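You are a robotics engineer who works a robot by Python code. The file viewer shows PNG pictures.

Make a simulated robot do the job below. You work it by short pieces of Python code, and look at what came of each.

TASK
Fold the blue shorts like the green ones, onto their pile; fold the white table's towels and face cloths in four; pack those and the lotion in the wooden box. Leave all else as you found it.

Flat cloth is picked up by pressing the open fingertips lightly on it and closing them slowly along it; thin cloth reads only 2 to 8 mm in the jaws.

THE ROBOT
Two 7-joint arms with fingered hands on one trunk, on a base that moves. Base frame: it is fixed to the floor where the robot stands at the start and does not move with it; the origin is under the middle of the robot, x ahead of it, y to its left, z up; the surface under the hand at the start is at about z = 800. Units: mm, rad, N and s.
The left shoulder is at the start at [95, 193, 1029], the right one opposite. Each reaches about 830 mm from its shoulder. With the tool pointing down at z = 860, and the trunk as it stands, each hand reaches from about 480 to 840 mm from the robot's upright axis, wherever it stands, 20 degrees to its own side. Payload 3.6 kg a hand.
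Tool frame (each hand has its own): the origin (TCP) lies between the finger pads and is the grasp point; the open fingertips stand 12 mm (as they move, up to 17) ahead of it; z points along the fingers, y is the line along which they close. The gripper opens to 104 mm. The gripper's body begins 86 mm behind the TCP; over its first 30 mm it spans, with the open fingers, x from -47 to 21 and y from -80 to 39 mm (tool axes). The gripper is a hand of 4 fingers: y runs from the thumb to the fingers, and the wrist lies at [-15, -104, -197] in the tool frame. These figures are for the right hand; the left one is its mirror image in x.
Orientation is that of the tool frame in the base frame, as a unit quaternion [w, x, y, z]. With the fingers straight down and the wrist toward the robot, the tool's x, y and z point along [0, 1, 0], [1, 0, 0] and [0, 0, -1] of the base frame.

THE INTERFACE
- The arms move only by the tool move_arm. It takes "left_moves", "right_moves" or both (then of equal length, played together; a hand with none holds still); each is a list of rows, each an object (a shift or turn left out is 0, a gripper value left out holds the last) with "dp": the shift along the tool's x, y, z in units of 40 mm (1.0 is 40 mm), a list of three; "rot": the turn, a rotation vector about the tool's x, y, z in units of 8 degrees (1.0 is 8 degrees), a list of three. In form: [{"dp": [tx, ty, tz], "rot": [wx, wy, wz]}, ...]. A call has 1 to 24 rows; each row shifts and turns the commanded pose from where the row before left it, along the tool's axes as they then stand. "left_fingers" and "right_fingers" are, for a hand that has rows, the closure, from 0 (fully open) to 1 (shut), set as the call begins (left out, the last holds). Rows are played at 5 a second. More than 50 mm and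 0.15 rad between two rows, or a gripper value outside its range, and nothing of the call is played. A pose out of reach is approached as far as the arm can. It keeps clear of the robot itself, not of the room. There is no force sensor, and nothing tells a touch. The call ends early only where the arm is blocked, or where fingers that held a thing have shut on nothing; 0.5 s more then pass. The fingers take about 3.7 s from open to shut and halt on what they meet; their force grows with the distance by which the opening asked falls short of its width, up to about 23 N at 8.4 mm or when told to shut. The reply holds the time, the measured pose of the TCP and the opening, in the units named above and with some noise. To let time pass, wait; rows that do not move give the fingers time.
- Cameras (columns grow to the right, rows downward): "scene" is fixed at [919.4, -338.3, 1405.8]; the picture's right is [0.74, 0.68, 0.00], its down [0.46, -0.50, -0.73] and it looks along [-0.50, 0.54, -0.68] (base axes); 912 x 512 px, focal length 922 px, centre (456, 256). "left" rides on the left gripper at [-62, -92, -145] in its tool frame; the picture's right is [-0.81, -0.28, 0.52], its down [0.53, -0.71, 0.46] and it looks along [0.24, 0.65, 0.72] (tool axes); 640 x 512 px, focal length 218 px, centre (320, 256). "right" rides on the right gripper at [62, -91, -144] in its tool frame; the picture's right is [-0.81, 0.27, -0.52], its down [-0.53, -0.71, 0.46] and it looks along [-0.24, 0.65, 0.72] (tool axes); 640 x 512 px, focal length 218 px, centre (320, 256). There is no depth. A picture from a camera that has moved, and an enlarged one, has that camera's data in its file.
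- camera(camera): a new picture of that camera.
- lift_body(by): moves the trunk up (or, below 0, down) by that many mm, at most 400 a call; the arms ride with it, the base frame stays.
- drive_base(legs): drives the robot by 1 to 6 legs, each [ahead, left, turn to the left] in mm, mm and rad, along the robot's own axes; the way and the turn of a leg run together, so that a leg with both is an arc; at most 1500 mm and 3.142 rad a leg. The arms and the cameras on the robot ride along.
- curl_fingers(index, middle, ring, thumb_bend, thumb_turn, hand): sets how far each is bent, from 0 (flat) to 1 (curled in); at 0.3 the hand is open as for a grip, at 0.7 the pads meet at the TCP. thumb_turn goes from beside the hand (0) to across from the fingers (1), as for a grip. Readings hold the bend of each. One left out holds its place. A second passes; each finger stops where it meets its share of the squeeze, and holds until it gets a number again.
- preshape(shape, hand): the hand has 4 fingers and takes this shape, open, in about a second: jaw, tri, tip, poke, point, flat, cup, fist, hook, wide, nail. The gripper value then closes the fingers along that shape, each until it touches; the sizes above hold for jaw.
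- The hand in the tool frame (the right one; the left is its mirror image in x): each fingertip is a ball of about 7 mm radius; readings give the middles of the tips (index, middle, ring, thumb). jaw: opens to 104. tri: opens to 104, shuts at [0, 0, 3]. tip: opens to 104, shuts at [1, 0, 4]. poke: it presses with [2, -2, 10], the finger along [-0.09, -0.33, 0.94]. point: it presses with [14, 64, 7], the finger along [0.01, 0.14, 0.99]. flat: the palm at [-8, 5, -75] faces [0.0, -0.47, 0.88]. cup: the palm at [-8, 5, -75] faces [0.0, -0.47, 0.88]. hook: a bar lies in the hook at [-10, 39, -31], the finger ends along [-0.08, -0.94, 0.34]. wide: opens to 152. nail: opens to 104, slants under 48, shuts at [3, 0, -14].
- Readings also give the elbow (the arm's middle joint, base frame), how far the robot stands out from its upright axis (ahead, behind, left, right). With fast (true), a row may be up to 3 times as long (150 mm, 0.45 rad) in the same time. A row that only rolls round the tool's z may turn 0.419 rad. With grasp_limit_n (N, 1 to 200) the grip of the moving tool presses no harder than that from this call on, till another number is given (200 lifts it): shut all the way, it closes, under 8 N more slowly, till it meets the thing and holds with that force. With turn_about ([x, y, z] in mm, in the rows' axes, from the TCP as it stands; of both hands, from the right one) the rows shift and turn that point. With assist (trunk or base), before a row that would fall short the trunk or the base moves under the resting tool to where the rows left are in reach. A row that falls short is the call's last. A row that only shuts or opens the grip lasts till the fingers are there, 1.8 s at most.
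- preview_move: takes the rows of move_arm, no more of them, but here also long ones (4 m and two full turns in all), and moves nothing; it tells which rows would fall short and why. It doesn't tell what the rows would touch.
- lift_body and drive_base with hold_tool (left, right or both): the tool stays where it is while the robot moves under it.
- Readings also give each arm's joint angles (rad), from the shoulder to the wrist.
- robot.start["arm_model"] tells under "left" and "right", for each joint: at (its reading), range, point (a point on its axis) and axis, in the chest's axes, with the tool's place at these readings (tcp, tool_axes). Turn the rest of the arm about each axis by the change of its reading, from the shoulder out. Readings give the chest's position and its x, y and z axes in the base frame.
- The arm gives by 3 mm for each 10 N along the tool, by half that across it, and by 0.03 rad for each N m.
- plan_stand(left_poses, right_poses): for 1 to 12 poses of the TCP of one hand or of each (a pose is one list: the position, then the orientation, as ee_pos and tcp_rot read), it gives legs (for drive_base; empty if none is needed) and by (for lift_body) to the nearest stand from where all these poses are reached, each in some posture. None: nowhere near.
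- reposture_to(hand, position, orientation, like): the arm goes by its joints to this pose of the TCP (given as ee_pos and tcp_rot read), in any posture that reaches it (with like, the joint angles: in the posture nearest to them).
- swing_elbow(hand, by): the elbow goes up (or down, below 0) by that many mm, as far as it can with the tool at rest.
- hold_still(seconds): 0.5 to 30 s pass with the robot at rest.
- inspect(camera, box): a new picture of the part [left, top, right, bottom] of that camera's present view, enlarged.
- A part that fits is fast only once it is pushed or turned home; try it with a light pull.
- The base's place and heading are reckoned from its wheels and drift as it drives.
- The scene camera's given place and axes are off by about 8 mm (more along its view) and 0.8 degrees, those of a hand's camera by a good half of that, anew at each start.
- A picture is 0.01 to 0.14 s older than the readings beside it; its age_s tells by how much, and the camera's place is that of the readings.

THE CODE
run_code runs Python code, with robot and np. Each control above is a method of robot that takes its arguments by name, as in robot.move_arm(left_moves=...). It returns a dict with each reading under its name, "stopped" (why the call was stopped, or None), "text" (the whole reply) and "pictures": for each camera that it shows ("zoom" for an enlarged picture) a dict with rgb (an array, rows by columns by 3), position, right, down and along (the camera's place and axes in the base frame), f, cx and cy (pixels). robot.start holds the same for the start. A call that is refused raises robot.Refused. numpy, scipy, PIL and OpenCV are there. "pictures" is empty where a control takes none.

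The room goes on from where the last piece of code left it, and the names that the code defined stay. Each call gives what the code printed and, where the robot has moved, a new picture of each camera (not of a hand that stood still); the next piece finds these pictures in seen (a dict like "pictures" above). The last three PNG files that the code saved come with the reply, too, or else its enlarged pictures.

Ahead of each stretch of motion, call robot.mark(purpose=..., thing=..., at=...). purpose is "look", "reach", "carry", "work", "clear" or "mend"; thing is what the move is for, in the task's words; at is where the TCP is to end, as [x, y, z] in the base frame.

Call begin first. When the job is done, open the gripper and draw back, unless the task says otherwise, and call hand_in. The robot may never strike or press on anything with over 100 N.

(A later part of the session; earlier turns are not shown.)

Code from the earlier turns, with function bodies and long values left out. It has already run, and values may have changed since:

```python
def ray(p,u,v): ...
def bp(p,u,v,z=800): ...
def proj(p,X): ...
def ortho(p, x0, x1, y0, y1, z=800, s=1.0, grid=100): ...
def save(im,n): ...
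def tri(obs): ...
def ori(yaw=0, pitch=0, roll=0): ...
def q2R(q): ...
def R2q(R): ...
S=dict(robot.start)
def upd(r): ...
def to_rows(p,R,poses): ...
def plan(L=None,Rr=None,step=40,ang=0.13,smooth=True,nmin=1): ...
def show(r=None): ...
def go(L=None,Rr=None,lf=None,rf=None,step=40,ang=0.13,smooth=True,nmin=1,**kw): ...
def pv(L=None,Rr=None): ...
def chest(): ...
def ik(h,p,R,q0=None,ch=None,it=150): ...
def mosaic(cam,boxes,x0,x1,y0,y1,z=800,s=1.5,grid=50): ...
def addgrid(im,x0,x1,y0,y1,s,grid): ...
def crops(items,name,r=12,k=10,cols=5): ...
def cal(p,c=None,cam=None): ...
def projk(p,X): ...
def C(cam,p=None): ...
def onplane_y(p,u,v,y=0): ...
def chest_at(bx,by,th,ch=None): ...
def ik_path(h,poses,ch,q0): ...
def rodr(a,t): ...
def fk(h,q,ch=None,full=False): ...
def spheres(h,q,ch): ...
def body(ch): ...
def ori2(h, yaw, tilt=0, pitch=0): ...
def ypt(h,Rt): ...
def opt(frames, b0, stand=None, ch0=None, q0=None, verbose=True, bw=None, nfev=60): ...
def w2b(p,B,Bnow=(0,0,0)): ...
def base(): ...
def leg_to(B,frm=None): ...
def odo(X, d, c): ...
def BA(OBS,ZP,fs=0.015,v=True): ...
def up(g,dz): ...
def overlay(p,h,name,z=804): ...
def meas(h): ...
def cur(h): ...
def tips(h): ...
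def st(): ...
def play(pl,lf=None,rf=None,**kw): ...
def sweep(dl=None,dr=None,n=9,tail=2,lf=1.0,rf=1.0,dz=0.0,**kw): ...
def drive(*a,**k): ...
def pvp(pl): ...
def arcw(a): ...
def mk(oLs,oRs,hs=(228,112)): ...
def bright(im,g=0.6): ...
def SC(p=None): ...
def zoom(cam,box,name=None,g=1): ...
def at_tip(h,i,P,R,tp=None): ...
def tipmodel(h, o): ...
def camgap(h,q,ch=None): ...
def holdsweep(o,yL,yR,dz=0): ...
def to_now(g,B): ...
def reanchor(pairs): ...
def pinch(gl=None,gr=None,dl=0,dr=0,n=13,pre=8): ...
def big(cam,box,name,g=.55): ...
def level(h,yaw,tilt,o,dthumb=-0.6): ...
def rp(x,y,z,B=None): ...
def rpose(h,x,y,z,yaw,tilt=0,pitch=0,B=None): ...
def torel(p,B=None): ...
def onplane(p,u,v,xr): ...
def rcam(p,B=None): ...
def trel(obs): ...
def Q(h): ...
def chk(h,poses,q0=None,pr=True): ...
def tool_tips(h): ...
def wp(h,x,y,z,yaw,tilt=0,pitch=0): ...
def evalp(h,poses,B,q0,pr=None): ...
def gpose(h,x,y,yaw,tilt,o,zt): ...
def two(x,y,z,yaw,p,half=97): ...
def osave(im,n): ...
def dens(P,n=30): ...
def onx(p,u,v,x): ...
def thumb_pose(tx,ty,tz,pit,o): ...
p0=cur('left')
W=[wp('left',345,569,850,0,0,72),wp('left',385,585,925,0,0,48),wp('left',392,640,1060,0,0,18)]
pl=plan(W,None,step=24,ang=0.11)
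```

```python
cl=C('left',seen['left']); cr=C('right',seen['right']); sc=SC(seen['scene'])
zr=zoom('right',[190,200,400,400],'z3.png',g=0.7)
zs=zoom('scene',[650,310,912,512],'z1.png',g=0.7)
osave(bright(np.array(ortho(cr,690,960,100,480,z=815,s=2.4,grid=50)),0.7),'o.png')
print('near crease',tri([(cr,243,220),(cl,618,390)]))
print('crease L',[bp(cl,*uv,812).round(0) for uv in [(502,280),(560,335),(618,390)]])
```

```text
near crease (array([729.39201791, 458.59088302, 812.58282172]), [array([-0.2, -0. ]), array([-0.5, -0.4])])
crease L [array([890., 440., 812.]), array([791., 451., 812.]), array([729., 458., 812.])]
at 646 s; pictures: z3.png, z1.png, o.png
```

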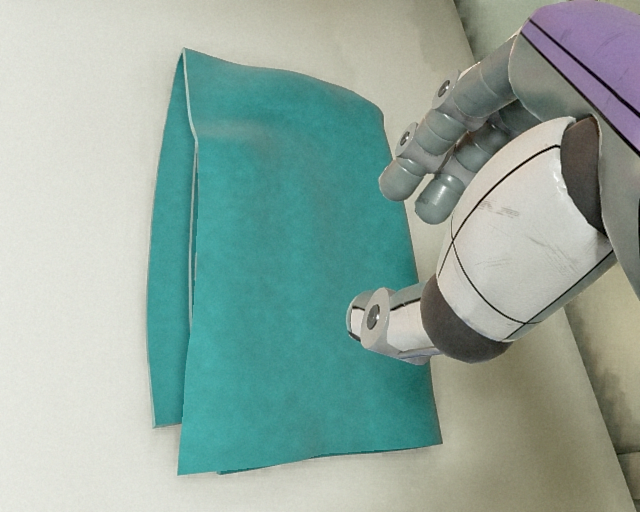

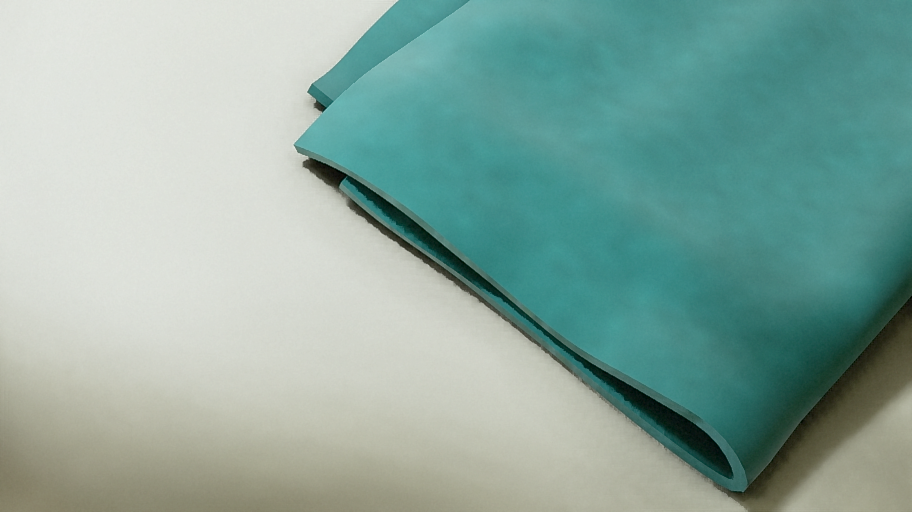

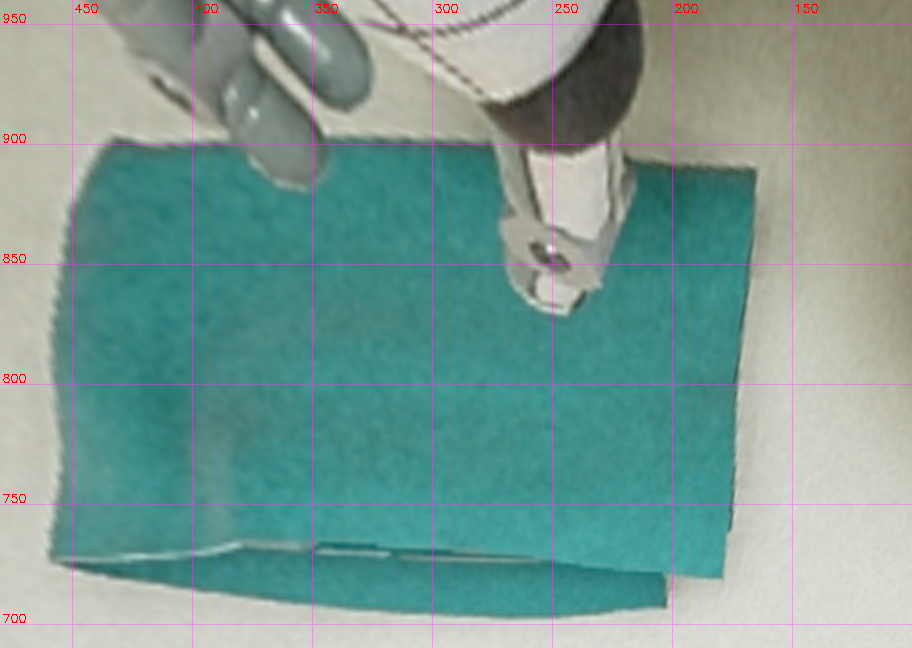

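```python
gT=wp('right',803,440.5,816.6,84,0,-9.5)
print((gT[0]+gT[1].apply(np.array(tipmodel('right',44)))).round(1))
robot.mark(purpose='reach',thing='teal towel',at=[803,440.5,817])
pl=plan(None,[wp('right',785,380,930,76,0,-4),up(gT,45)],step=32)
print(pvp(pl)); r=play(pl,None,0.575)
st()
cr=C('right',seen['right'])
zr=zoom('right',[230,200,420,352],'z3.png',g=0.7)
```

```text
[[800.  469.4 808. ]
 [816.4 467.7 807.8]
 [833.5 467.2 811.4]
 [799.4 411.1 818.2]]
9 rows; every row is in reach
True
left [ 779.2  635.4 1060.5] d [0. 0. 0.] [-1.4 -0.2 18.2] open 0.0 j [2.19, 0.939, -1.379, 2.089, 0.871, -1.346, 1.157]
   tips [[783.8, 629.0, 1058.9], [785.1, 648.7, 1057.6], [777.8, 663.0, 1061.7], [766.1, 637.9, 1052.5]]
right [802.6 441.3 861.5] d [0. 0. 0.] [84.   0.  -9.3] open 43.1 j [1.782, 0.319, -1.127, 1.094, 1.48, -1.37, -0.799]
   tips [[799.4, 469.4, 852.6], [816.3, 468.3, 852.2], [833.0, 468.3, 856.8], [799.4, 412.0, 863.2]]
t 648.1 base [202.4 470.7   0.1] stopped None
at 648 s; pictures: scene, right, z3.png
```

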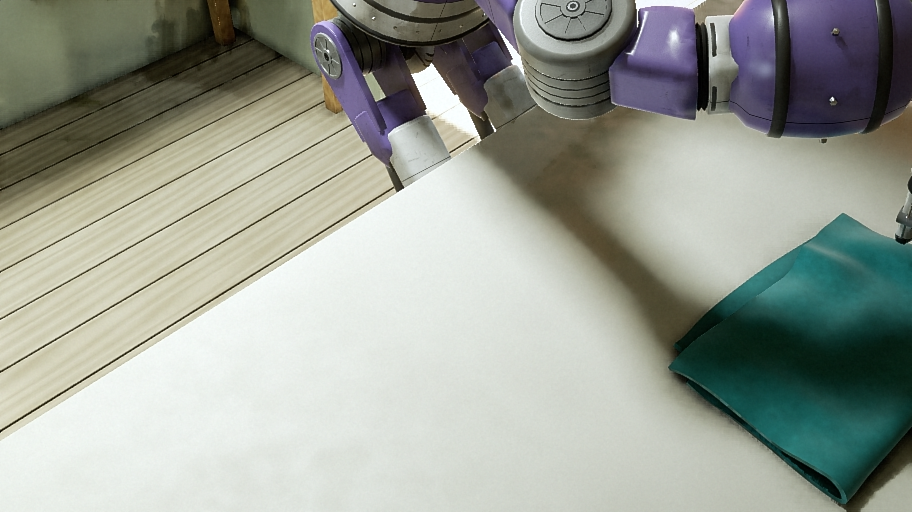

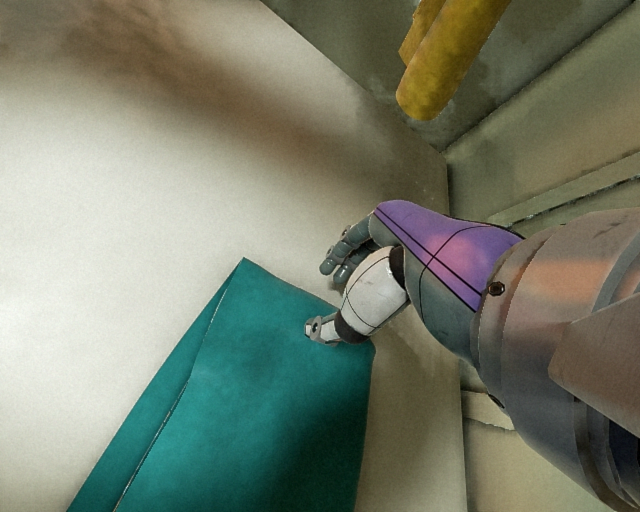

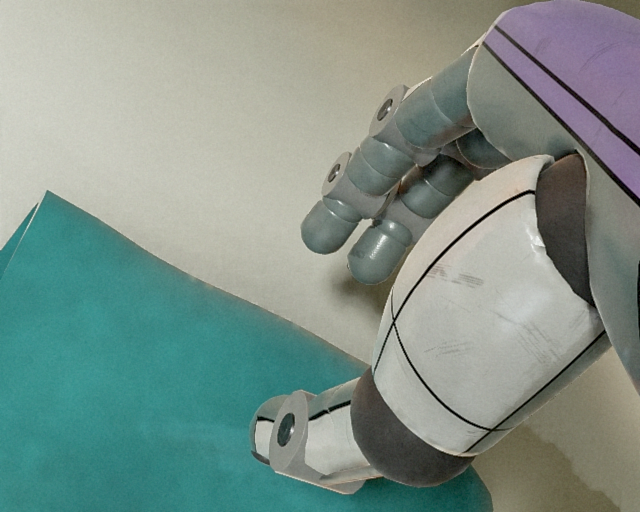

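```python
print([bp(zr,*uv,818).round(0) for uv in [(48,191),(180,270),(270,313),(365,364)]])
r=go(None,[up(gT,14),gT],step=14)
st()
robot.mark(purpose='reach',thing='teal towel',at=[802,425,821])
r=sweep(dl=None,dr=-16,n=9,tail=2,lf=None,rf=1.0,dz=4)
st(); print(tool_tips('right').round(1))
zr=zoom('right',[210,210,420,378],'z3.png',g=0.7)
zl=zoom('left',[480,230,640,400],'z2.png',g=0.7)
```

```text
[array([728., 459., 818.]), array([773., 454., 818.]), array([804., 453., 818.]), array([841., 451., 818.])]
left [ 778.9  635.5 1060.5] d [0. 0. 0.] [-1.4 -0.2 18.2] open 0.0 j [2.19, 0.941, -1.379, 2.089, 0.871, -1.346, 1.157]
   tips [[783.5, 629.1, 1058.9], [784.8, 648.8, 1057.6], [777.5, 663.1, 1061.7], [765.8, 638.0, 1052.5]]
right [802.9 440.7 818.4] d [-0.1  0.2  1.8] [84.   0.1 -9.3] open 43.4 j [1.714, 0.302, -1.134, 1.045, 1.449, -1.307, -0.855]
   tips [[799.7, 468.8, 809.5], [816.6, 467.7, 809.1], [833.3, 467.7, 813.8], [799.5, 410.0, 820.3]]
t 650.0 base [202.3 470.7   0.1] stopped None
left [ 778.9  635.4 1060.5] d [0. 0. 0.] [-1.4 -0.2 18.2] open 0.0 j [2.185, 0.941, -1.381, 2.089, 0.867, -1.342, 1.159]
   tips [[783.5, 629.0, 1058.9], [784.8, 648.7, 1057.6], [777.5, 663.0, 1061.7], [765.8, 637.9, 1052.5]]
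right [801.9 423.9 822.7] d [ 0.6 -0.7  2.1] [83.9  0.2 -9.4] open 0.0 j [1.721, 0.349, -1.154, 1.079, 1.478, -1.306, -0.864]
   tips [[794.4, 427.8, 818.1], [813.7, 425.9, 818.8], [829.9, 422.2, 821.4], [800.0, 408.5, 821.3]]
t 652.5 base [202.3 470.6   0.1] stopped None
[[  7.9   3.8   4. ]
 [-11.5   3.8   3.4]
 [-28.    1.5   1.1]
 [  0.3 -15.1   3.9]]
at 653 s; pictures: scene, right, z3.png, z2.png
```

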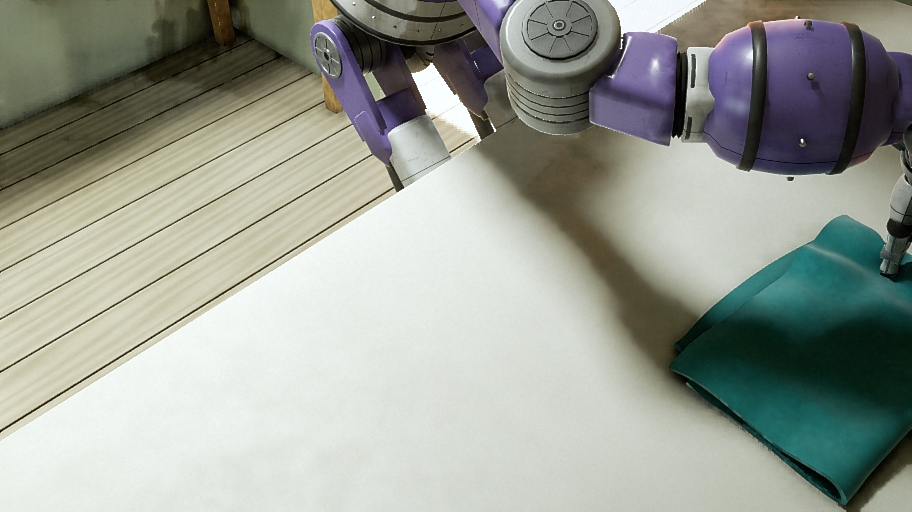

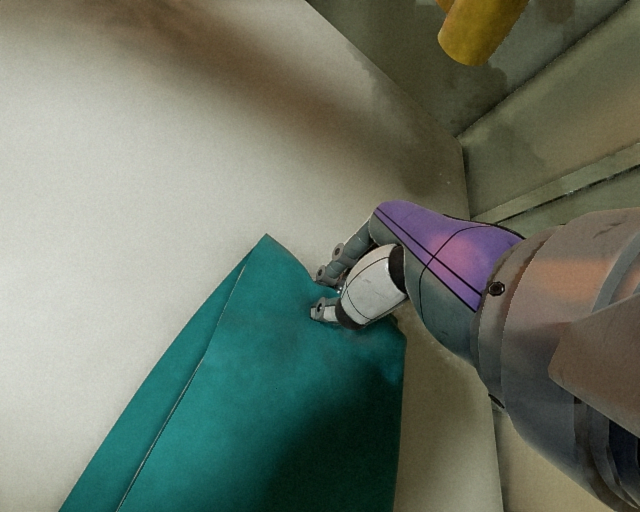

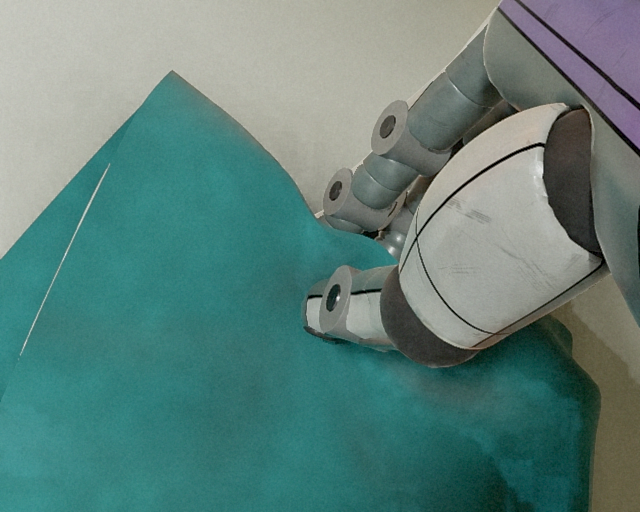

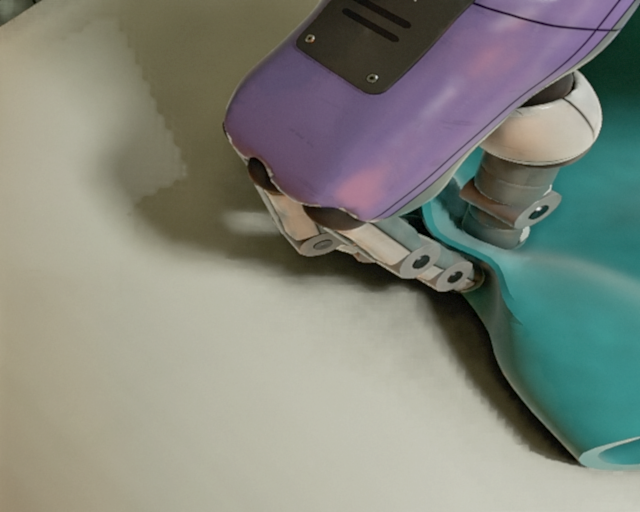

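```python
robot.mark(purpose='carry',thing='teal towel',at=[815,245,1190])
W=[wp('right',802,415,870,85,0,-7),wp('right',805,360,985,87,1,0),wp('right',810,280,1100,89,3,8),wp('right',815,245,1190,90,4,14)]
pl=plan(None,W,step=26)
print(pvp(pl)); chk('right',W)
r=play(pl)
st(); print(tool_tips('right').round(1))
zl=zoom('left',[400,200,640,512],'z2.png',g=0.7)
```

```text
16 rows; right hand would fall short: row 16 (row 16: the arm is stretched; short by 21.0 mm and 0.017 rad; no clear posture reaches the last pose from here; it does with the base 100.0 mm ahead and 0.0 to the left; it does with the tool turned by [0.367, -0.367, -0.07] rad about the base axes; with assist the robot looks for a place from which the rows are in reach)
False
r [600. -57. 870.] [ 1.77  0.39 -1.11  1.13  1.54 -1.37 -0.86] 0.0 0.0 [ 563.  187. 1047.] 70.0
r [ 602. -112.  985.] [ 1.9   0.52 -0.97  1.14  1.71 -1.55 -0.94] 0.0 0.0 [ 558.  149. 1091.] 55.0
r [ 607. -192. 1100.] [ 2.11  0.56 -0.87  0.84  1.84 -1.78 -1.13] 0.1 0.0 [ 553.  135. 1153.] 31.0
r [ 612. -227. 1190.] [ 2.39  0.44 -0.84  0.34  1.8  -1.95 -1.32] 4.9 0.031 [ 551.  197. 1259.] 18.0
right off by [ -2.6   6.1 -18.9] 0.029
left [ 779.2  635.5 1060.3] d [0. 0. 0.] [-1.4 -0.2 18.2] open 0.0 j [2.189, 0.941, -1.379, 2.089, 0.869, -1.344, 1.157]
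   tips [[783.8, 629.1, 1058.7], [785.1, 648.8, 1057.4], [777.8, 663.1, 1061.5], [766.1, 638.0, 1052.3]]
right [ 812.4  251.1 1171.1] d [0. 0. 0.] [89.6  3.6 12.4] open 0.0 j [2.449, 0.34, -0.915, 0.11, 1.77, -1.969, -1.461]
   tips [[806.4, 256.3, 1166.4], [823.1, 255.0, 1167.5], [839.9, 250.5, 1171.9], [811.6, 240.0, 1165.0]]
t 656.4 base [202.3 470.6   0.1] stopped None
[[  6.4   4.    5.3]
 [-10.4   3.1   5. ]
 [-27.5  -0.2   0.9]
 [  0.9 -12.2   3.5]]
at 657 s; pictures: scene, right, z2.png
```

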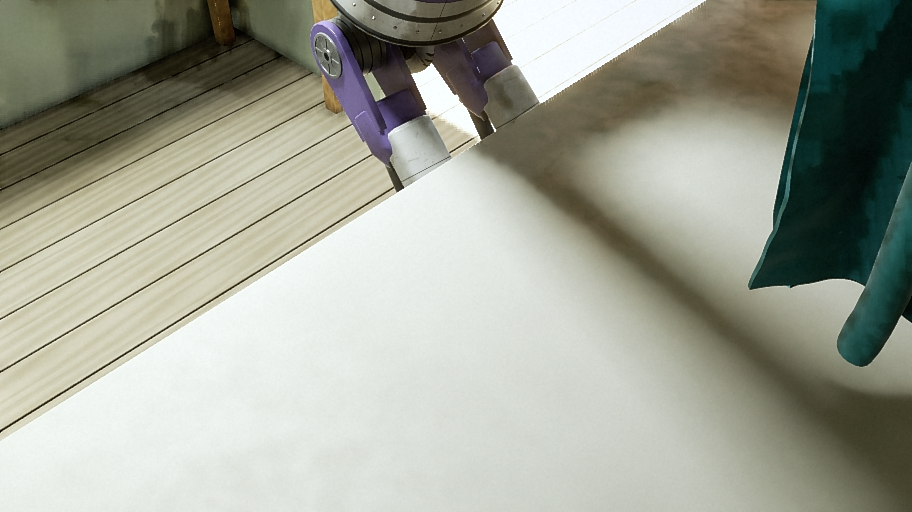

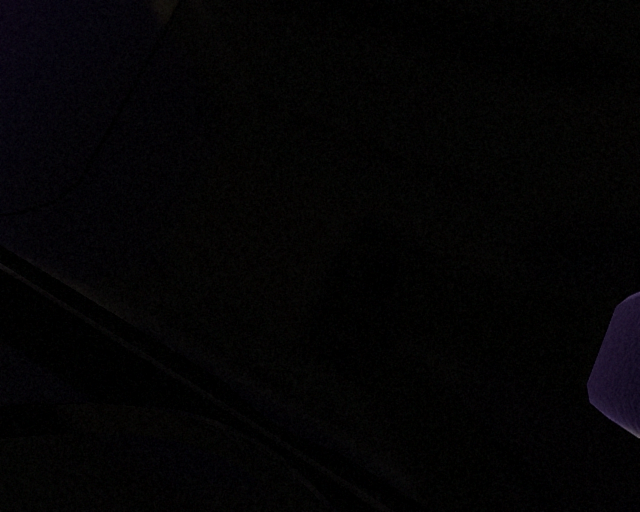

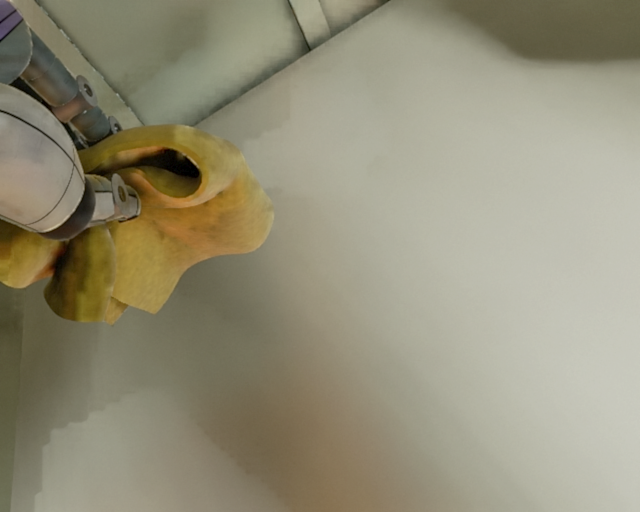

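```python
print(S['trunk travel left (down, up)'], S['chest position'])
pl_=robot.camera(camera='left')['pictures']['left']; cl=C('left',pl_); osave(pl_['rgb'],'l.png')
zs=zoom('scene',[640,0,912,400],'z1.png',g=0.6)
zl=zoom('left',[480,60,640,260],'z2.png',g=0.6)
```

```text
[-365.0, 172.0] [259.8, 474.8, 1141.5]
at 660 s; pictures: l.png, z1.png, z2.png
```

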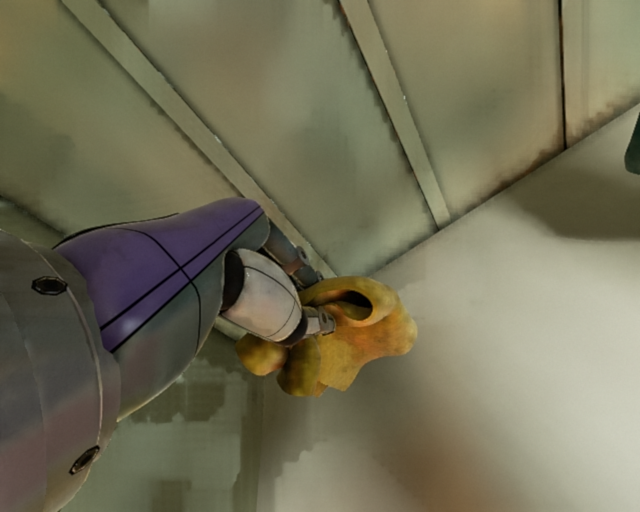

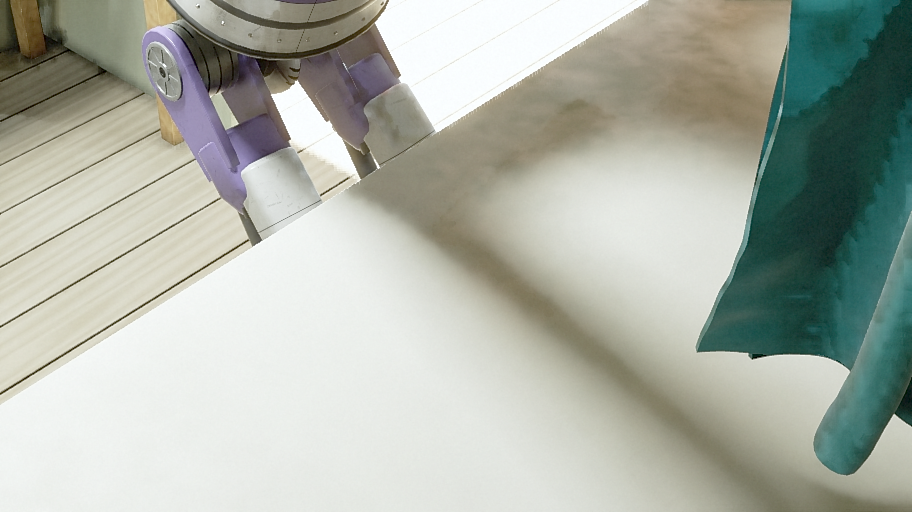

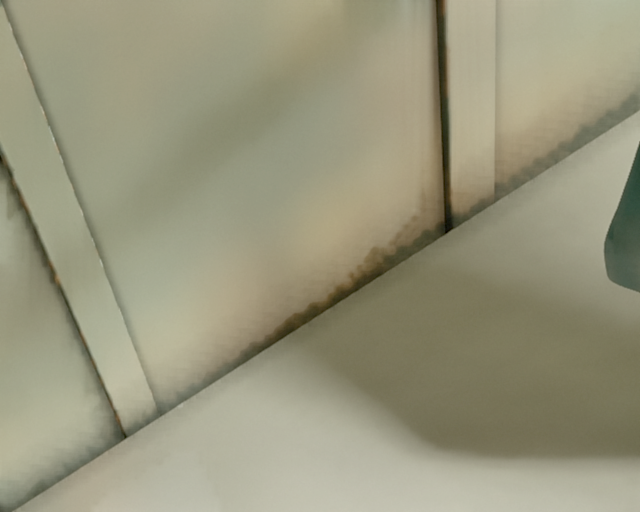

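```python
sc=SC(robot.camera(camera='scene')['pictures']['scene'])
for uv in [(750,289),(790,288),(862,365),(912,322)]:
    print(uv,[bp(sc,*uv,z).round(0).tolist() for z in (870,890,910,930)])
print([bp(cl,632,172,z).round(0).tolist() for z in (870,890,910,930)])
```

```text
(750, 289) [[739.0, 230.0, 870.0], [746.0, 209.0, 890.0], [753.0, 189.0, 910.0], [760.0, 168.0, 930.0]]
(790, 288) [[763.0, 253.0, 870.0], [769.0, 232.0, 890.0], [775.0, 211.0, 910.0], [781.0, 189.0, 930.0]]
(862, 365) [[844.0, 215.0, 870.0], [847.0, 195.0, 890.0], [850.0, 175.0, 910.0], [853.0, 155.0, 930.0]]
(912, 322) [[854.0, 285.0, 870.0], [856.0, 262.0, 890.0], [859.0, 240.0, 910.0], [862.0, 217.0, 930.0]]
[[900.0, 250.0, 870.0], [884.0, 272.0, 890.0], [867.0, 293.0, 910.0], [850.0, 315.0, 930.0]]
at 660 s; pictures: none, as the robot has not moved
```

```python
robot.mark(purpose='carry',thing='teal towel and yellow face cloth',at=[830,-735,1200])
r=robot.lift_body(by=30); upd(r)
r=drive((220,-515,0))
st(); print(tool_tips('left').round(1),tool_tips('right').round(1))
```

```text
left [ 788.  -328.2 1069.9] d [0. 0. 0.] [-0.6 -0.2 18.2] open 0.0 j [2.183, 0.937, -1.382, 2.084, 0.873, -1.342, 1.155]
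   tips [[792.7, -334.6, 1068.3], [793.7, -314.8, 1067.0], [786.2, -300.6, 1071.1], [774.9, -325.9, 1061.9]]
right [ 826.5 -712.  1180.3] d [0. 0. 0.] [90.5  3.9 12.7] open 0.0 j [2.398, 0.358, -0.681, 0.19, 1.573, -1.979, -1.415]
   tips [[820.4, -706.9, 1175.6], [837.2, -707.9, 1176.8], [854.0, -712.1, 1181.2], [825.9, -723.1, 1174.1]]
t 670.2 base [ 212.2 -496.6    0.8] stopped None
[[ -6.3   4.    3. ]
 [ 13.5   4.4   4.4]
 [ 27.6  -1.6  -1.9]
 [  2.2 -15.    3.5]] [[  6.4   4.    5.3]
 [-10.4   3.1   5. ]
 [-27.5  -0.2   0.9]
 [  0.9 -12.2   3.5]]
at 670 s; pictures: scene, right, left
```

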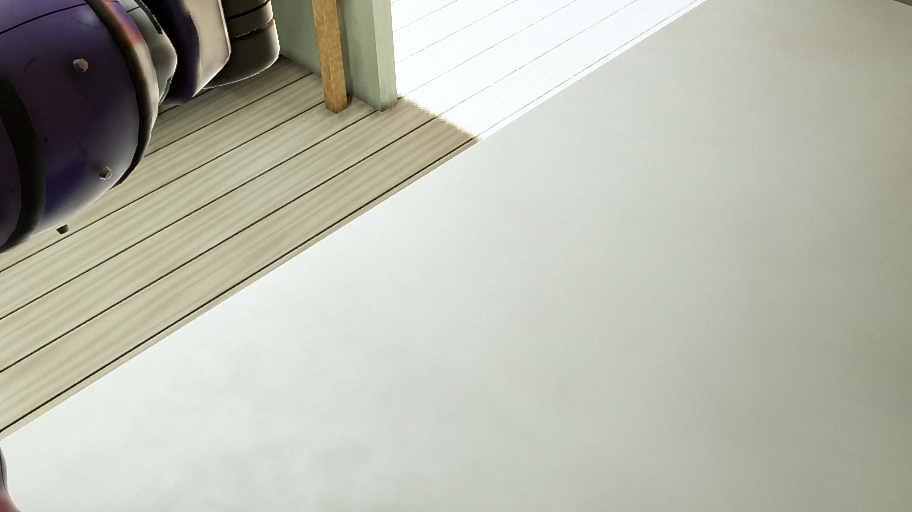

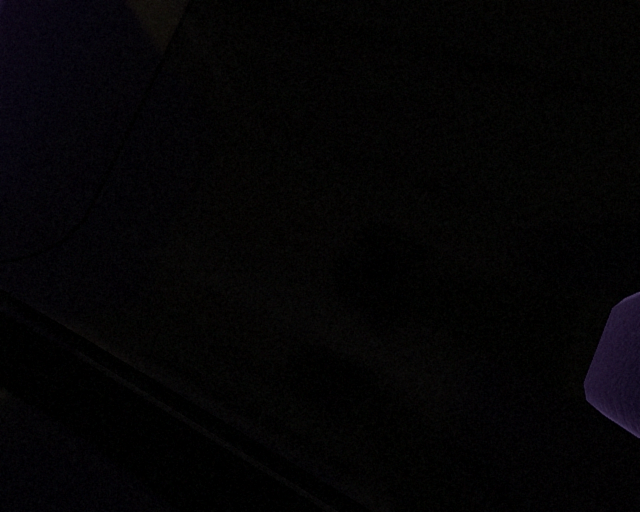

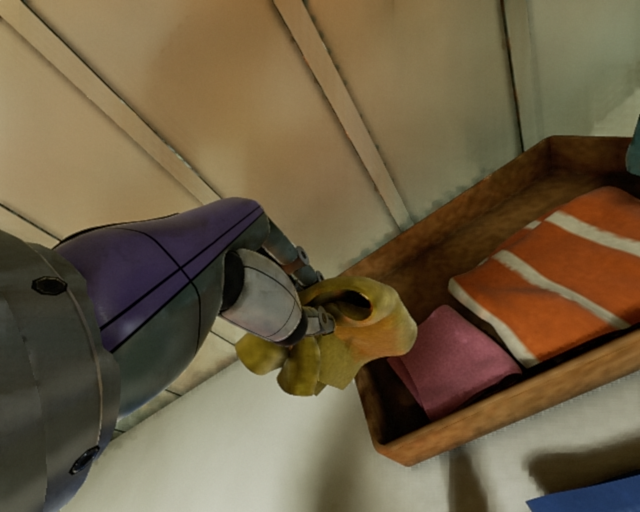

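```python
print(S['chest position'])
robot.mark(purpose='carry',thing='yellow face cloth',at=[800,-205,1060])
pl=plan([wp('left',800,-205,1060,-22,0,16)],None,step=25)
print(pvp(pl)); r=play(pl)
st(); print(tool_tips('left').round(1))
zl=zoom('left',[330,0,640,300],'z2.png',g=0.7)
```

```text
[269.7, -496.6, 1149.9]
5 rows; every row is in reach
True
left [ 800.  -204.7 1060. ] d [0. 0. 0.] [-22.   -0.1  15.8] open 0.0 j [2.086, 1.234, -1.297, 1.78, 1.473, -0.92, 0.183]
   tips [[803.2, -212.5, 1058.0], [810.1, -194.2, 1056.9], [808.4, -178.3, 1061.4], [787.6, -199.3, 1052.8]]
right [ 827.1 -711.5 1180. ] d [0. 0. 0.] [90.5  3.9 12.7] open 0.0 j [2.396, 0.358, -0.681, 0.19, 1.573, -1.979, -1.415]
   tips [[821.0, -706.4, 1175.3], [837.8, -707.4, 1176.5], [854.6, -711.6, 1180.9], [826.5, -722.6, 1173.8]]
t 672.5 base [ 212.2 -496.6    0.8] stopped None
[[ -6.    5.1   3.5]
 [ 13.5   4.4   4.4]
 [ 27.6  -1.6  -1.9]
 [  0.4 -15.    3.3]]
at 673 s; pictures: scene, left, z2.png
```

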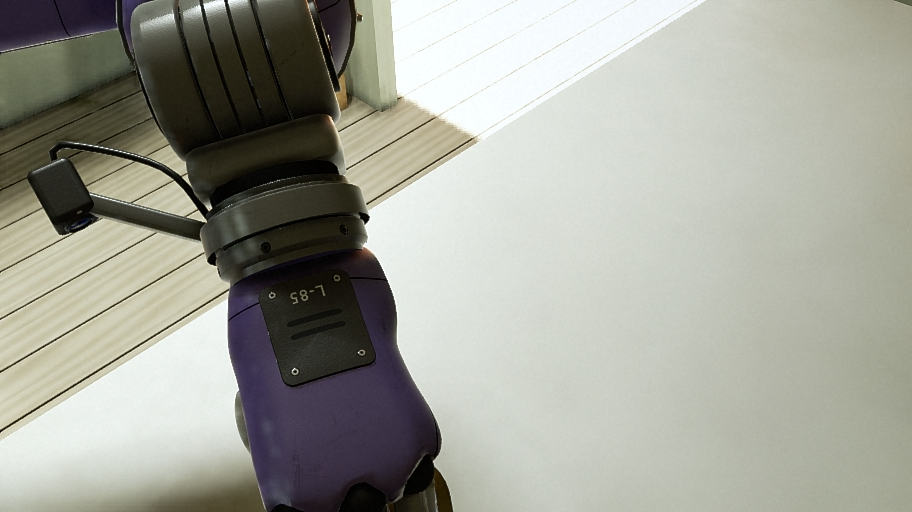

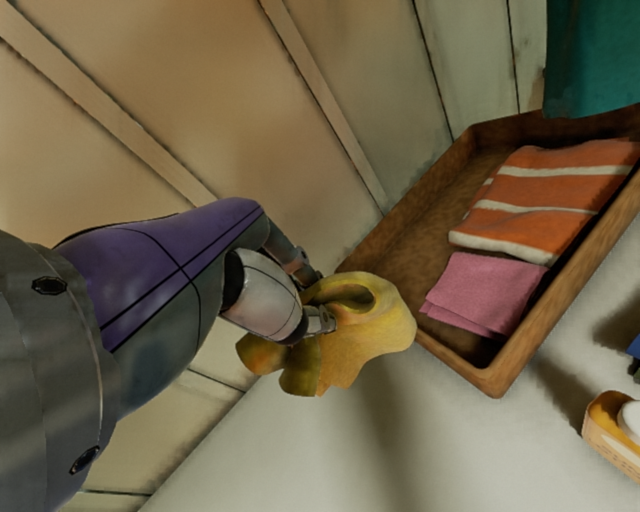

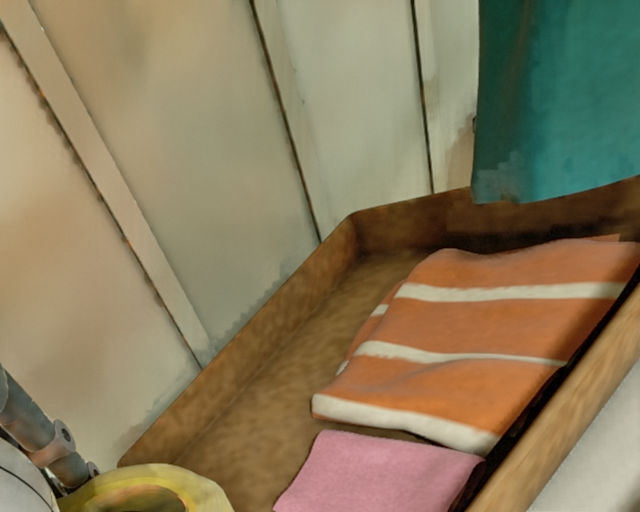

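```python
cl_prev=cl
cl=C('left',seen['left'])
osave(bright(np.array(ortho(cl,690,1090,-860,-240,z=881,s=1.4,grid=50)),0.6),'o.png')
osave(bright(np.array(ortho(cl,690,1090,-860,-240,z=834,s=1.4,grid=50)),0.6),'o2.png')
print('rim',[bp(cl,*uv,881).round(0) for uv in [(486,379),(470,125),(640,168),(336,272)]])
for z in (885,900,915): print(z,[bp(cl,*uv,z).round(0).tolist() for uv in [(544,117),(572,118),(640,102)]])
```

```text
rim [array([ 744., -267.,  881.]), array([1080., -758.,  881.]), array([ 762., -589.,  881.]), array([1050., -257.,  881.])]
885 [[922.0, -731.0, 885.0], [876.0, -713.0, 885.0], [812.0, -728.0, 885.0]]
900 [[908.0, -705.0, 900.0], [865.0, -688.0, 900.0], [804.0, -702.0, 900.0]]
915 [[895.0, -678.0, 915.0], [854.0, -662.0, 915.0], [796.0, -676.0, 915.0]]
at 673 s; pictures: o.png, o2.png
```

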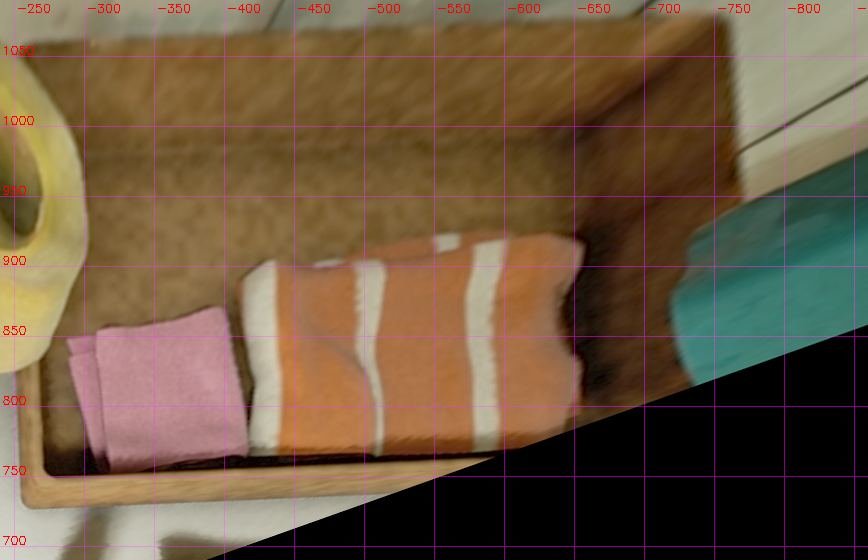

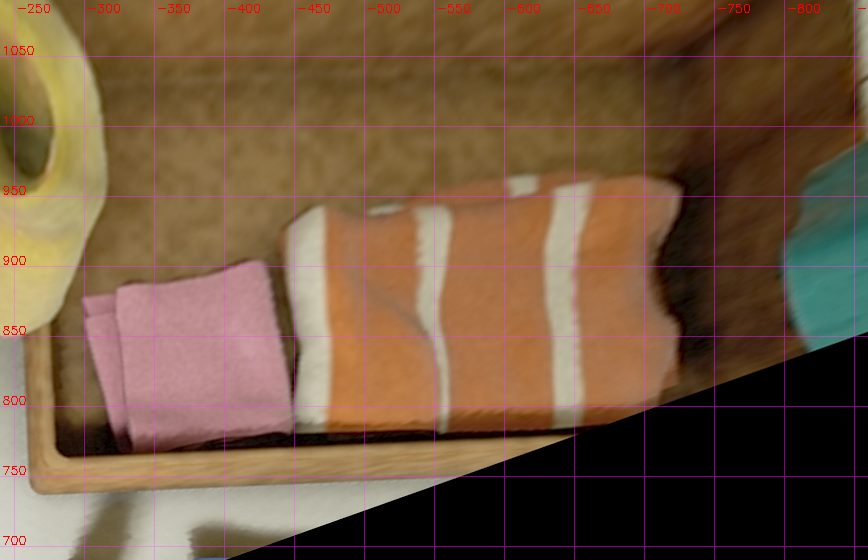

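```python
W=[wp('right',836,-692,1168,91,8,12),wp('right',852,-690,1143,91,12,10),wp('right',864,-720,1126,91,14,8),wp('right',868,-716,1104,91,14,5),wp('right',870,-680,1060,91,13,0),wp('right',870,-620,1000,91,11,-8),wp('right',870,-555,935,91,9,-18),wp('right',870,-480,870,91,8,-28)]
chk('right',W)
print(pvp(plan(None,W,step=22)))
print(W[2][1].apply([0,0,1]).round(2))
```

```text
r [ 621. -204. 1168.] [ 2.42  0.29 -0.7   0.07  1.55 -1.92 -1.52] 5.7 0.029 [ 573. -754. 1258.] 34.0
r [ 637. -202. 1143.] [ 2.39  0.28 -0.72  0.07  1.53 -1.85 -1.59] 8.8 0.046 [ 578. -750. 1248.] 42.0
r [ 649. -233. 1126.] [ 2.36  0.32 -0.74  0.07  1.51 -1.82 -1.68] 5.5 0.029 [ 578. -762. 1240.] 49.0
r [ 653. -229. 1104.] [ 2.34  0.3  -0.76  0.07  1.49 -1.8  -1.7 ] 7.3 0.04 [ 582. -755. 1232.] 52.0
r [ 655. -193. 1060.] [ 2.28  0.21 -0.8   0.07  1.45 -1.74 -1.68] 13.6 0.074 [ 592. -728. 1214.] 54.0
r [ 656. -133. 1000.] [ 2.2   0.06 -0.87  0.07  1.39 -1.64 -1.6 ] 17.6 0.098 [ 600. -679. 1189.] 56.0
r [657. -68. 935.] [ 2.1  -0.12 -0.97  0.07  1.29 -1.51 -1.47] 13.1 0.073 [ 596. -622. 1158.] 61.0
r [658.   7. 870.] [ 1.97 -0.25 -1.1   0.19  1.16 -1.37 -1.24] 1.4 0.008 [ 584. -580. 1116.] 68.0
21 rows; right hand would fall short: row 21 (row 21: the arm is stretched; short by 5.0 mm and 0.0 rad; the last pose is in reach with the trunk moved by -50.0 mm; with assist the robot looks for a place from which the rows are in reach)
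False
[ 0.24  0.14 -0.96]
at 674 s; pictures: scene
```

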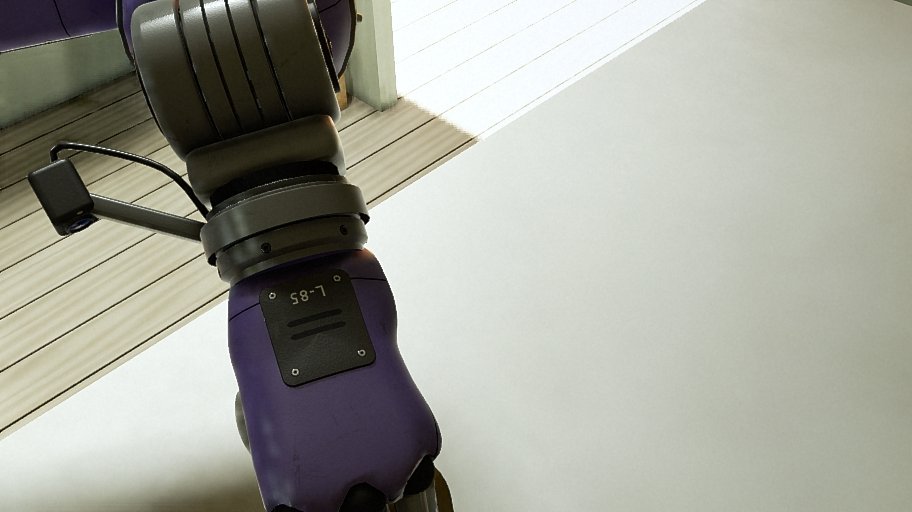

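```python
robot.mark(purpose='carry',thing='teal towel',at=[870,-692,1180])
r=drive((255,-477,0.8))
st(); print(tool_tips('right').round(1))
W=[wp('right',868,-692,1143,91,5,11),wp('right',869,-720,1126,91,5,9),wp('right',870,-716,1104,91,5,6),wp('right',870,-680,1060,91,5,0),wp('right',870,-620,1000,91,5,-8),wp('right',870,-555,935,91,5,-18),wp('right',870,-480,870,91,5,-28)]
chk('right',W)
print(pvp(plan(None,W,step=22)))
cl=C('left',seen['left'])
```

```text
left [ 844.1 -183.6 1059.2] d [0. 0. 0.] [-22.   -0.1  15.8] open 0.0 j [2.14, 1.239, -1.358, 1.78, 1.484, -0.901, 0.188]
   tips [[847.3, -191.4, 1057.2], [854.2, -173.1, 1056.1], [852.5, -157.2, 1060.6], [831.7, -178.2, 1052.0]]
right [ 871.2 -690.9 1179.3] d [0. 0. 0.] [90.5  3.9 12.7] open 0.0 j [2.405, 0.353, -0.682, 0.178, 1.571, -1.979, -1.422]
   tips [[865.1, -685.8, 1174.6], [881.9, -686.8, 1175.8], [898.7, -691.0, 1180.2], [870.6, -702.0, 1173.1]]
t 675.1 base [ 256.1 -482.1    1.1] stopped None
[[  6.4   4.    5.3]
 [-10.4   3.1   5. ]
 [-27.5  -0.2   0.9]
 [  0.9 -12.2   3.5]]
r [ 608. -221. 1143.] [ 2.39  0.32 -0.84  0.07  1.67 -1.97 -1.54] 7.8 0.039 [ 620. -742. 1245.] 32.0
r [ 608. -250. 1126.] [ 2.38  0.37 -0.99  0.07  1.77 -1.97 -1.61] 6.0 0.03 [ 621. -752. 1237.] 36.0
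r [ 609. -246. 1104.] [ 2.34  0.34 -0.84  0.07  1.57 -1.96 -1.63] 9.6 0.049 [ 624. -747. 1231.] 39.0
r [ 610. -210. 1060.] [ 2.28  0.25 -0.88  0.07  1.53 -1.9  -1.62] 19.8 0.103 [ 635. -718. 1213.] 41.0
r [ 611. -150. 1000.] [ 2.2   0.09 -0.95  0.07  1.47 -1.79 -1.56] 28.4 0.153 [ 644. -668. 1187.] 44.0
r [612. -85. 935.] [ 2.11 -0.09 -1.05  0.07  1.38 -1.65 -1.44] 28.0 0.155 [ 642. -609. 1156.] 50.0
r [614. -10. 870.] [ 2.   -0.29 -1.17  0.07  1.26 -1.47 -1.26] 15.3 0.085 [ 624. -548. 1122.] 61.0
20 rows; every row is in reach
True
at 676 s; pictures: scene, right, left
```

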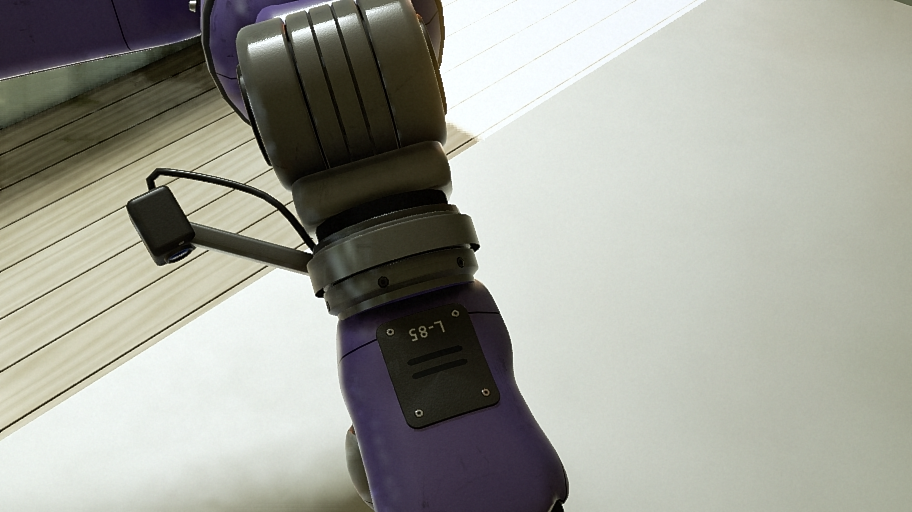

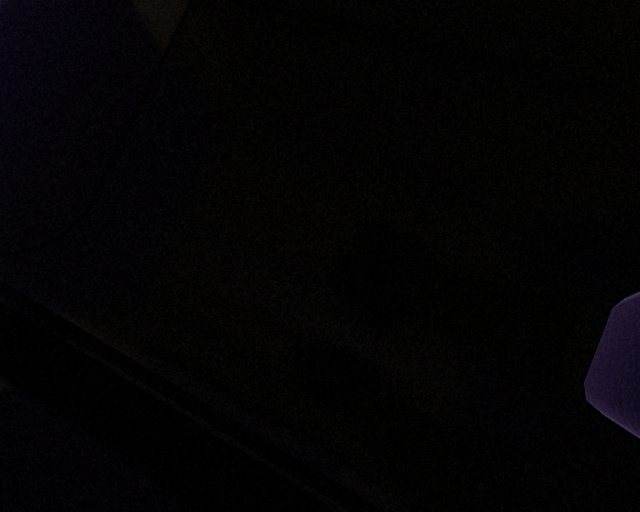

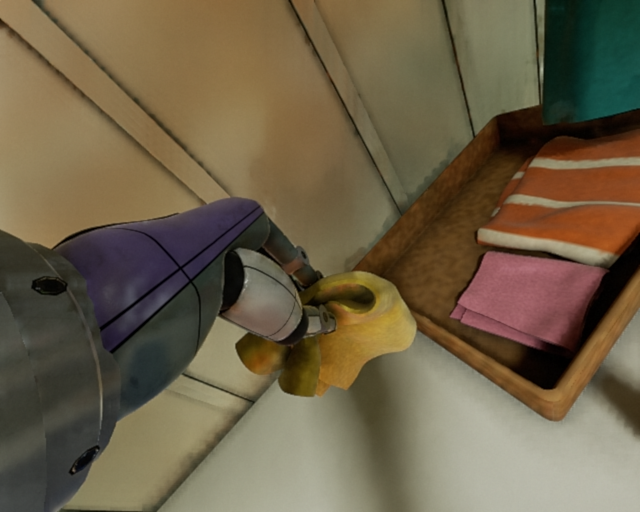

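```python
robot.mark(purpose='carry',thing='teal towel',at=[870,-712,1100])
W1=[wp('right',869,-692,1143,91,5,11),wp('right',870,-720,1126,91,5,9),wp('right',870,-716,1106,91,5,6),wp('right',870,-690,1075,91,5,2)]
pl=plan(None,W1,step=16)
print(pvp(pl)); r=play(pl)
st(); print(tool_tips('right').round(1))
zl=zoom('left',[440,40,640,200],'z2.png',g=0.7)
```

```text
9 rows; every row is in reach
True
left [ 843.2 -184.2 1060.1] d [0. 0. 0.] [-21.9  -0.1  15.9] open 0.0 j [2.14, 1.239, -1.358, 1.78, 1.484, -0.901, 0.188]
   tips [[846.4, -192.0, 1058.1], [853.3, -173.7, 1057.1], [851.6, -157.8, 1061.5], [830.8, -178.8, 1052.8]]
right [ 868.8 -691.1 1076.2] d [0. 0. 0.] [90.8  5.1  2.1] open 0.0 j [2.0, 0.553, -0.684, 0.897, 1.606, -1.861, -1.187]
   tips [[863.5, -687.7, 1071.7], [879.6, -687.7, 1072.3], [896.3, -691.0, 1077.7], [869.2, -705.1, 1071.8]]
t 679.1 base [ 256.3 -482.     1.1] stopped None
[[  5.6   3.3   4.1]
 [-10.4   3.1   5. ]
 [-27.5  -0.2   0.9]
 [  0.1 -14.2   3.9]]
at 680 s; pictures: scene, right, z2.png
```

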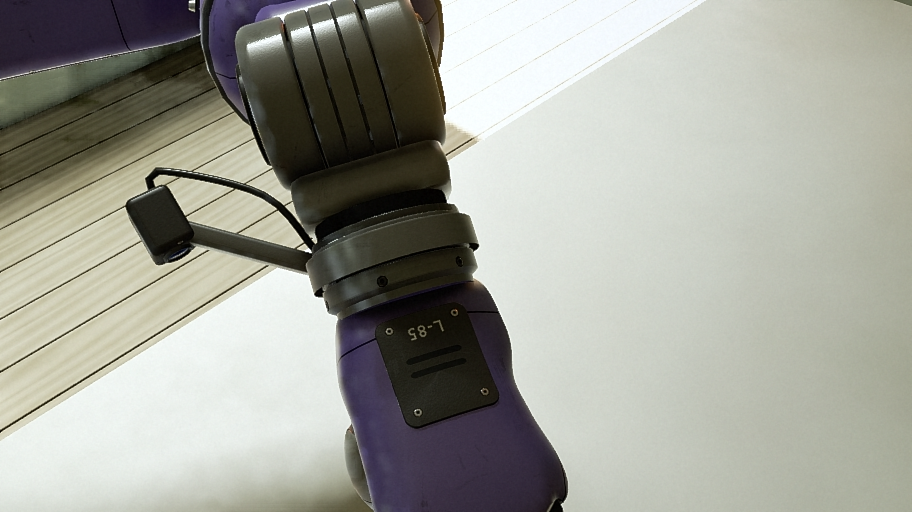

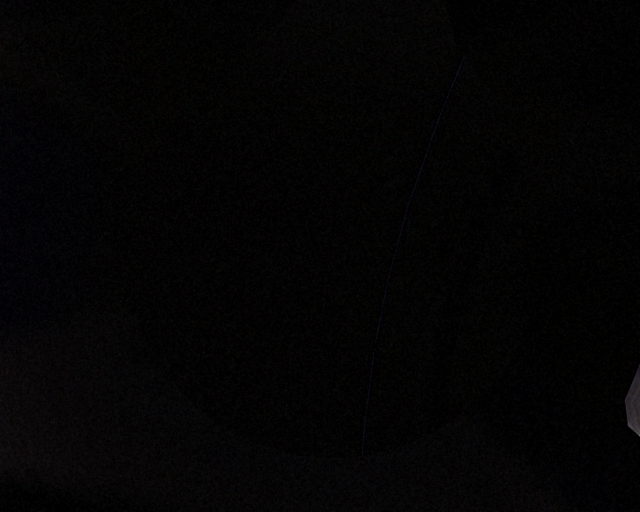

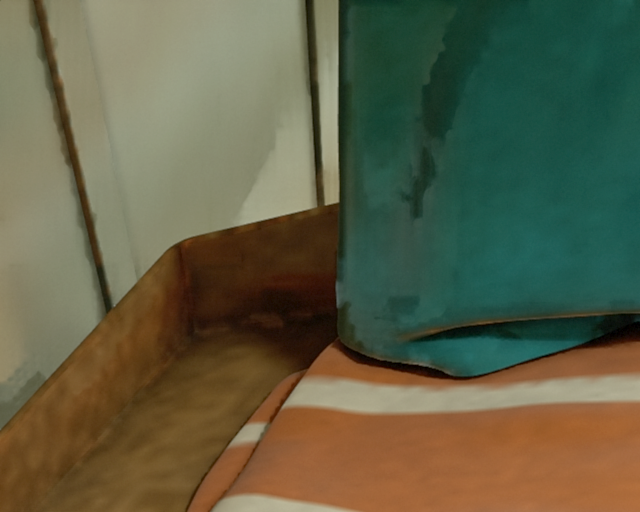

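```python
for uv in [(345,345),(400,362),(470,376),(560,354),(630,330)]:
    print(uv,bp(zl,*uv,836).round(0))
for uv in [(420,338),(520,320),(630,314)]:
    print(uv,bp(zl,*uv,850).round(0))
print('stripe',bp(zl,400,385,834).round(0),bp(zl,400,408,834).round(0))
```

```text
(345, 345) [ 951. -688.  836.]
(400, 362) [ 918. -669.  836.]
(470, 376) [ 885. -654.  836.]
(560, 354) [ 860. -668.  836.]
(630, 330) [ 845. -683.  836.]
(420, 338) [ 910. -669.  850.]
(520, 320) [ 878. -677.  850.]
(630, 314) [ 843. -675.  850.]
stripe [ 911. -652.  834.] [ 902. -632.  834.]
at 680 s; pictures: none, as the robot has not moved
```

```python
robot.mark(purpose='mend',thing='teal towel',at=[870,-665,1075])
W1=[wp('right',870,-697,1115,91,5,6),wp('right',870,-715,1137,91,5,9),wp('right',870,-746,1136,91,5,9),wp('right',870,-738,1123,91,5,7),wp('right',870,-710,1114,91,5,5),wp('right',870,-682,1098,91,5,3),wp('right',870,-660,1072,91,5,0)]
pl=plan(None,W1,step=14)
ok=pvp(pl); print(ok)
if ok:
    r=play(pl)
    st(); print(tool_tips('right').round(1))
    zl=zoom('left',[440,40,640,200],'z2.png',g=0.7)
```

```text
16 rows; every row is in reach
True
left [ 843.2 -184.  1060. ] d [0. 0. 0.] [-21.9  -0.1  15.9] open 0.0 j [2.138, 1.239, -1.358, 1.78, 1.484, -0.901, 0.188]
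   tips [[846.4, -191.8, 1058.0], [853.3, -173.5, 1057.0], [851.6, -157.6, 1061.4], [830.8, -178.6, 1052.7]]
right [ 869.7 -659.3 1072. ] d [0. 0. 0.] [91.1  5.2  0.1] open 0.0 j [1.99, 0.513, -0.712, 0.96, 1.587, -1.829, -1.121]
   tips [[864.4, -656.1, 1067.4], [880.4, -656.0, 1068.0], [897.2, -659.0, 1073.6], [870.2, -673.5, 1068.1]]
t 683.3 base [ 256.3 -482.     1.1] stopped None
[[  5.6   3.3   4.1]
 [-10.4   3.1   5. ]
 [-27.5  -0.2   0.9]
 [  0.1 -14.2   3.9]]
at 684 s; pictures: scene, right, z2.png
```

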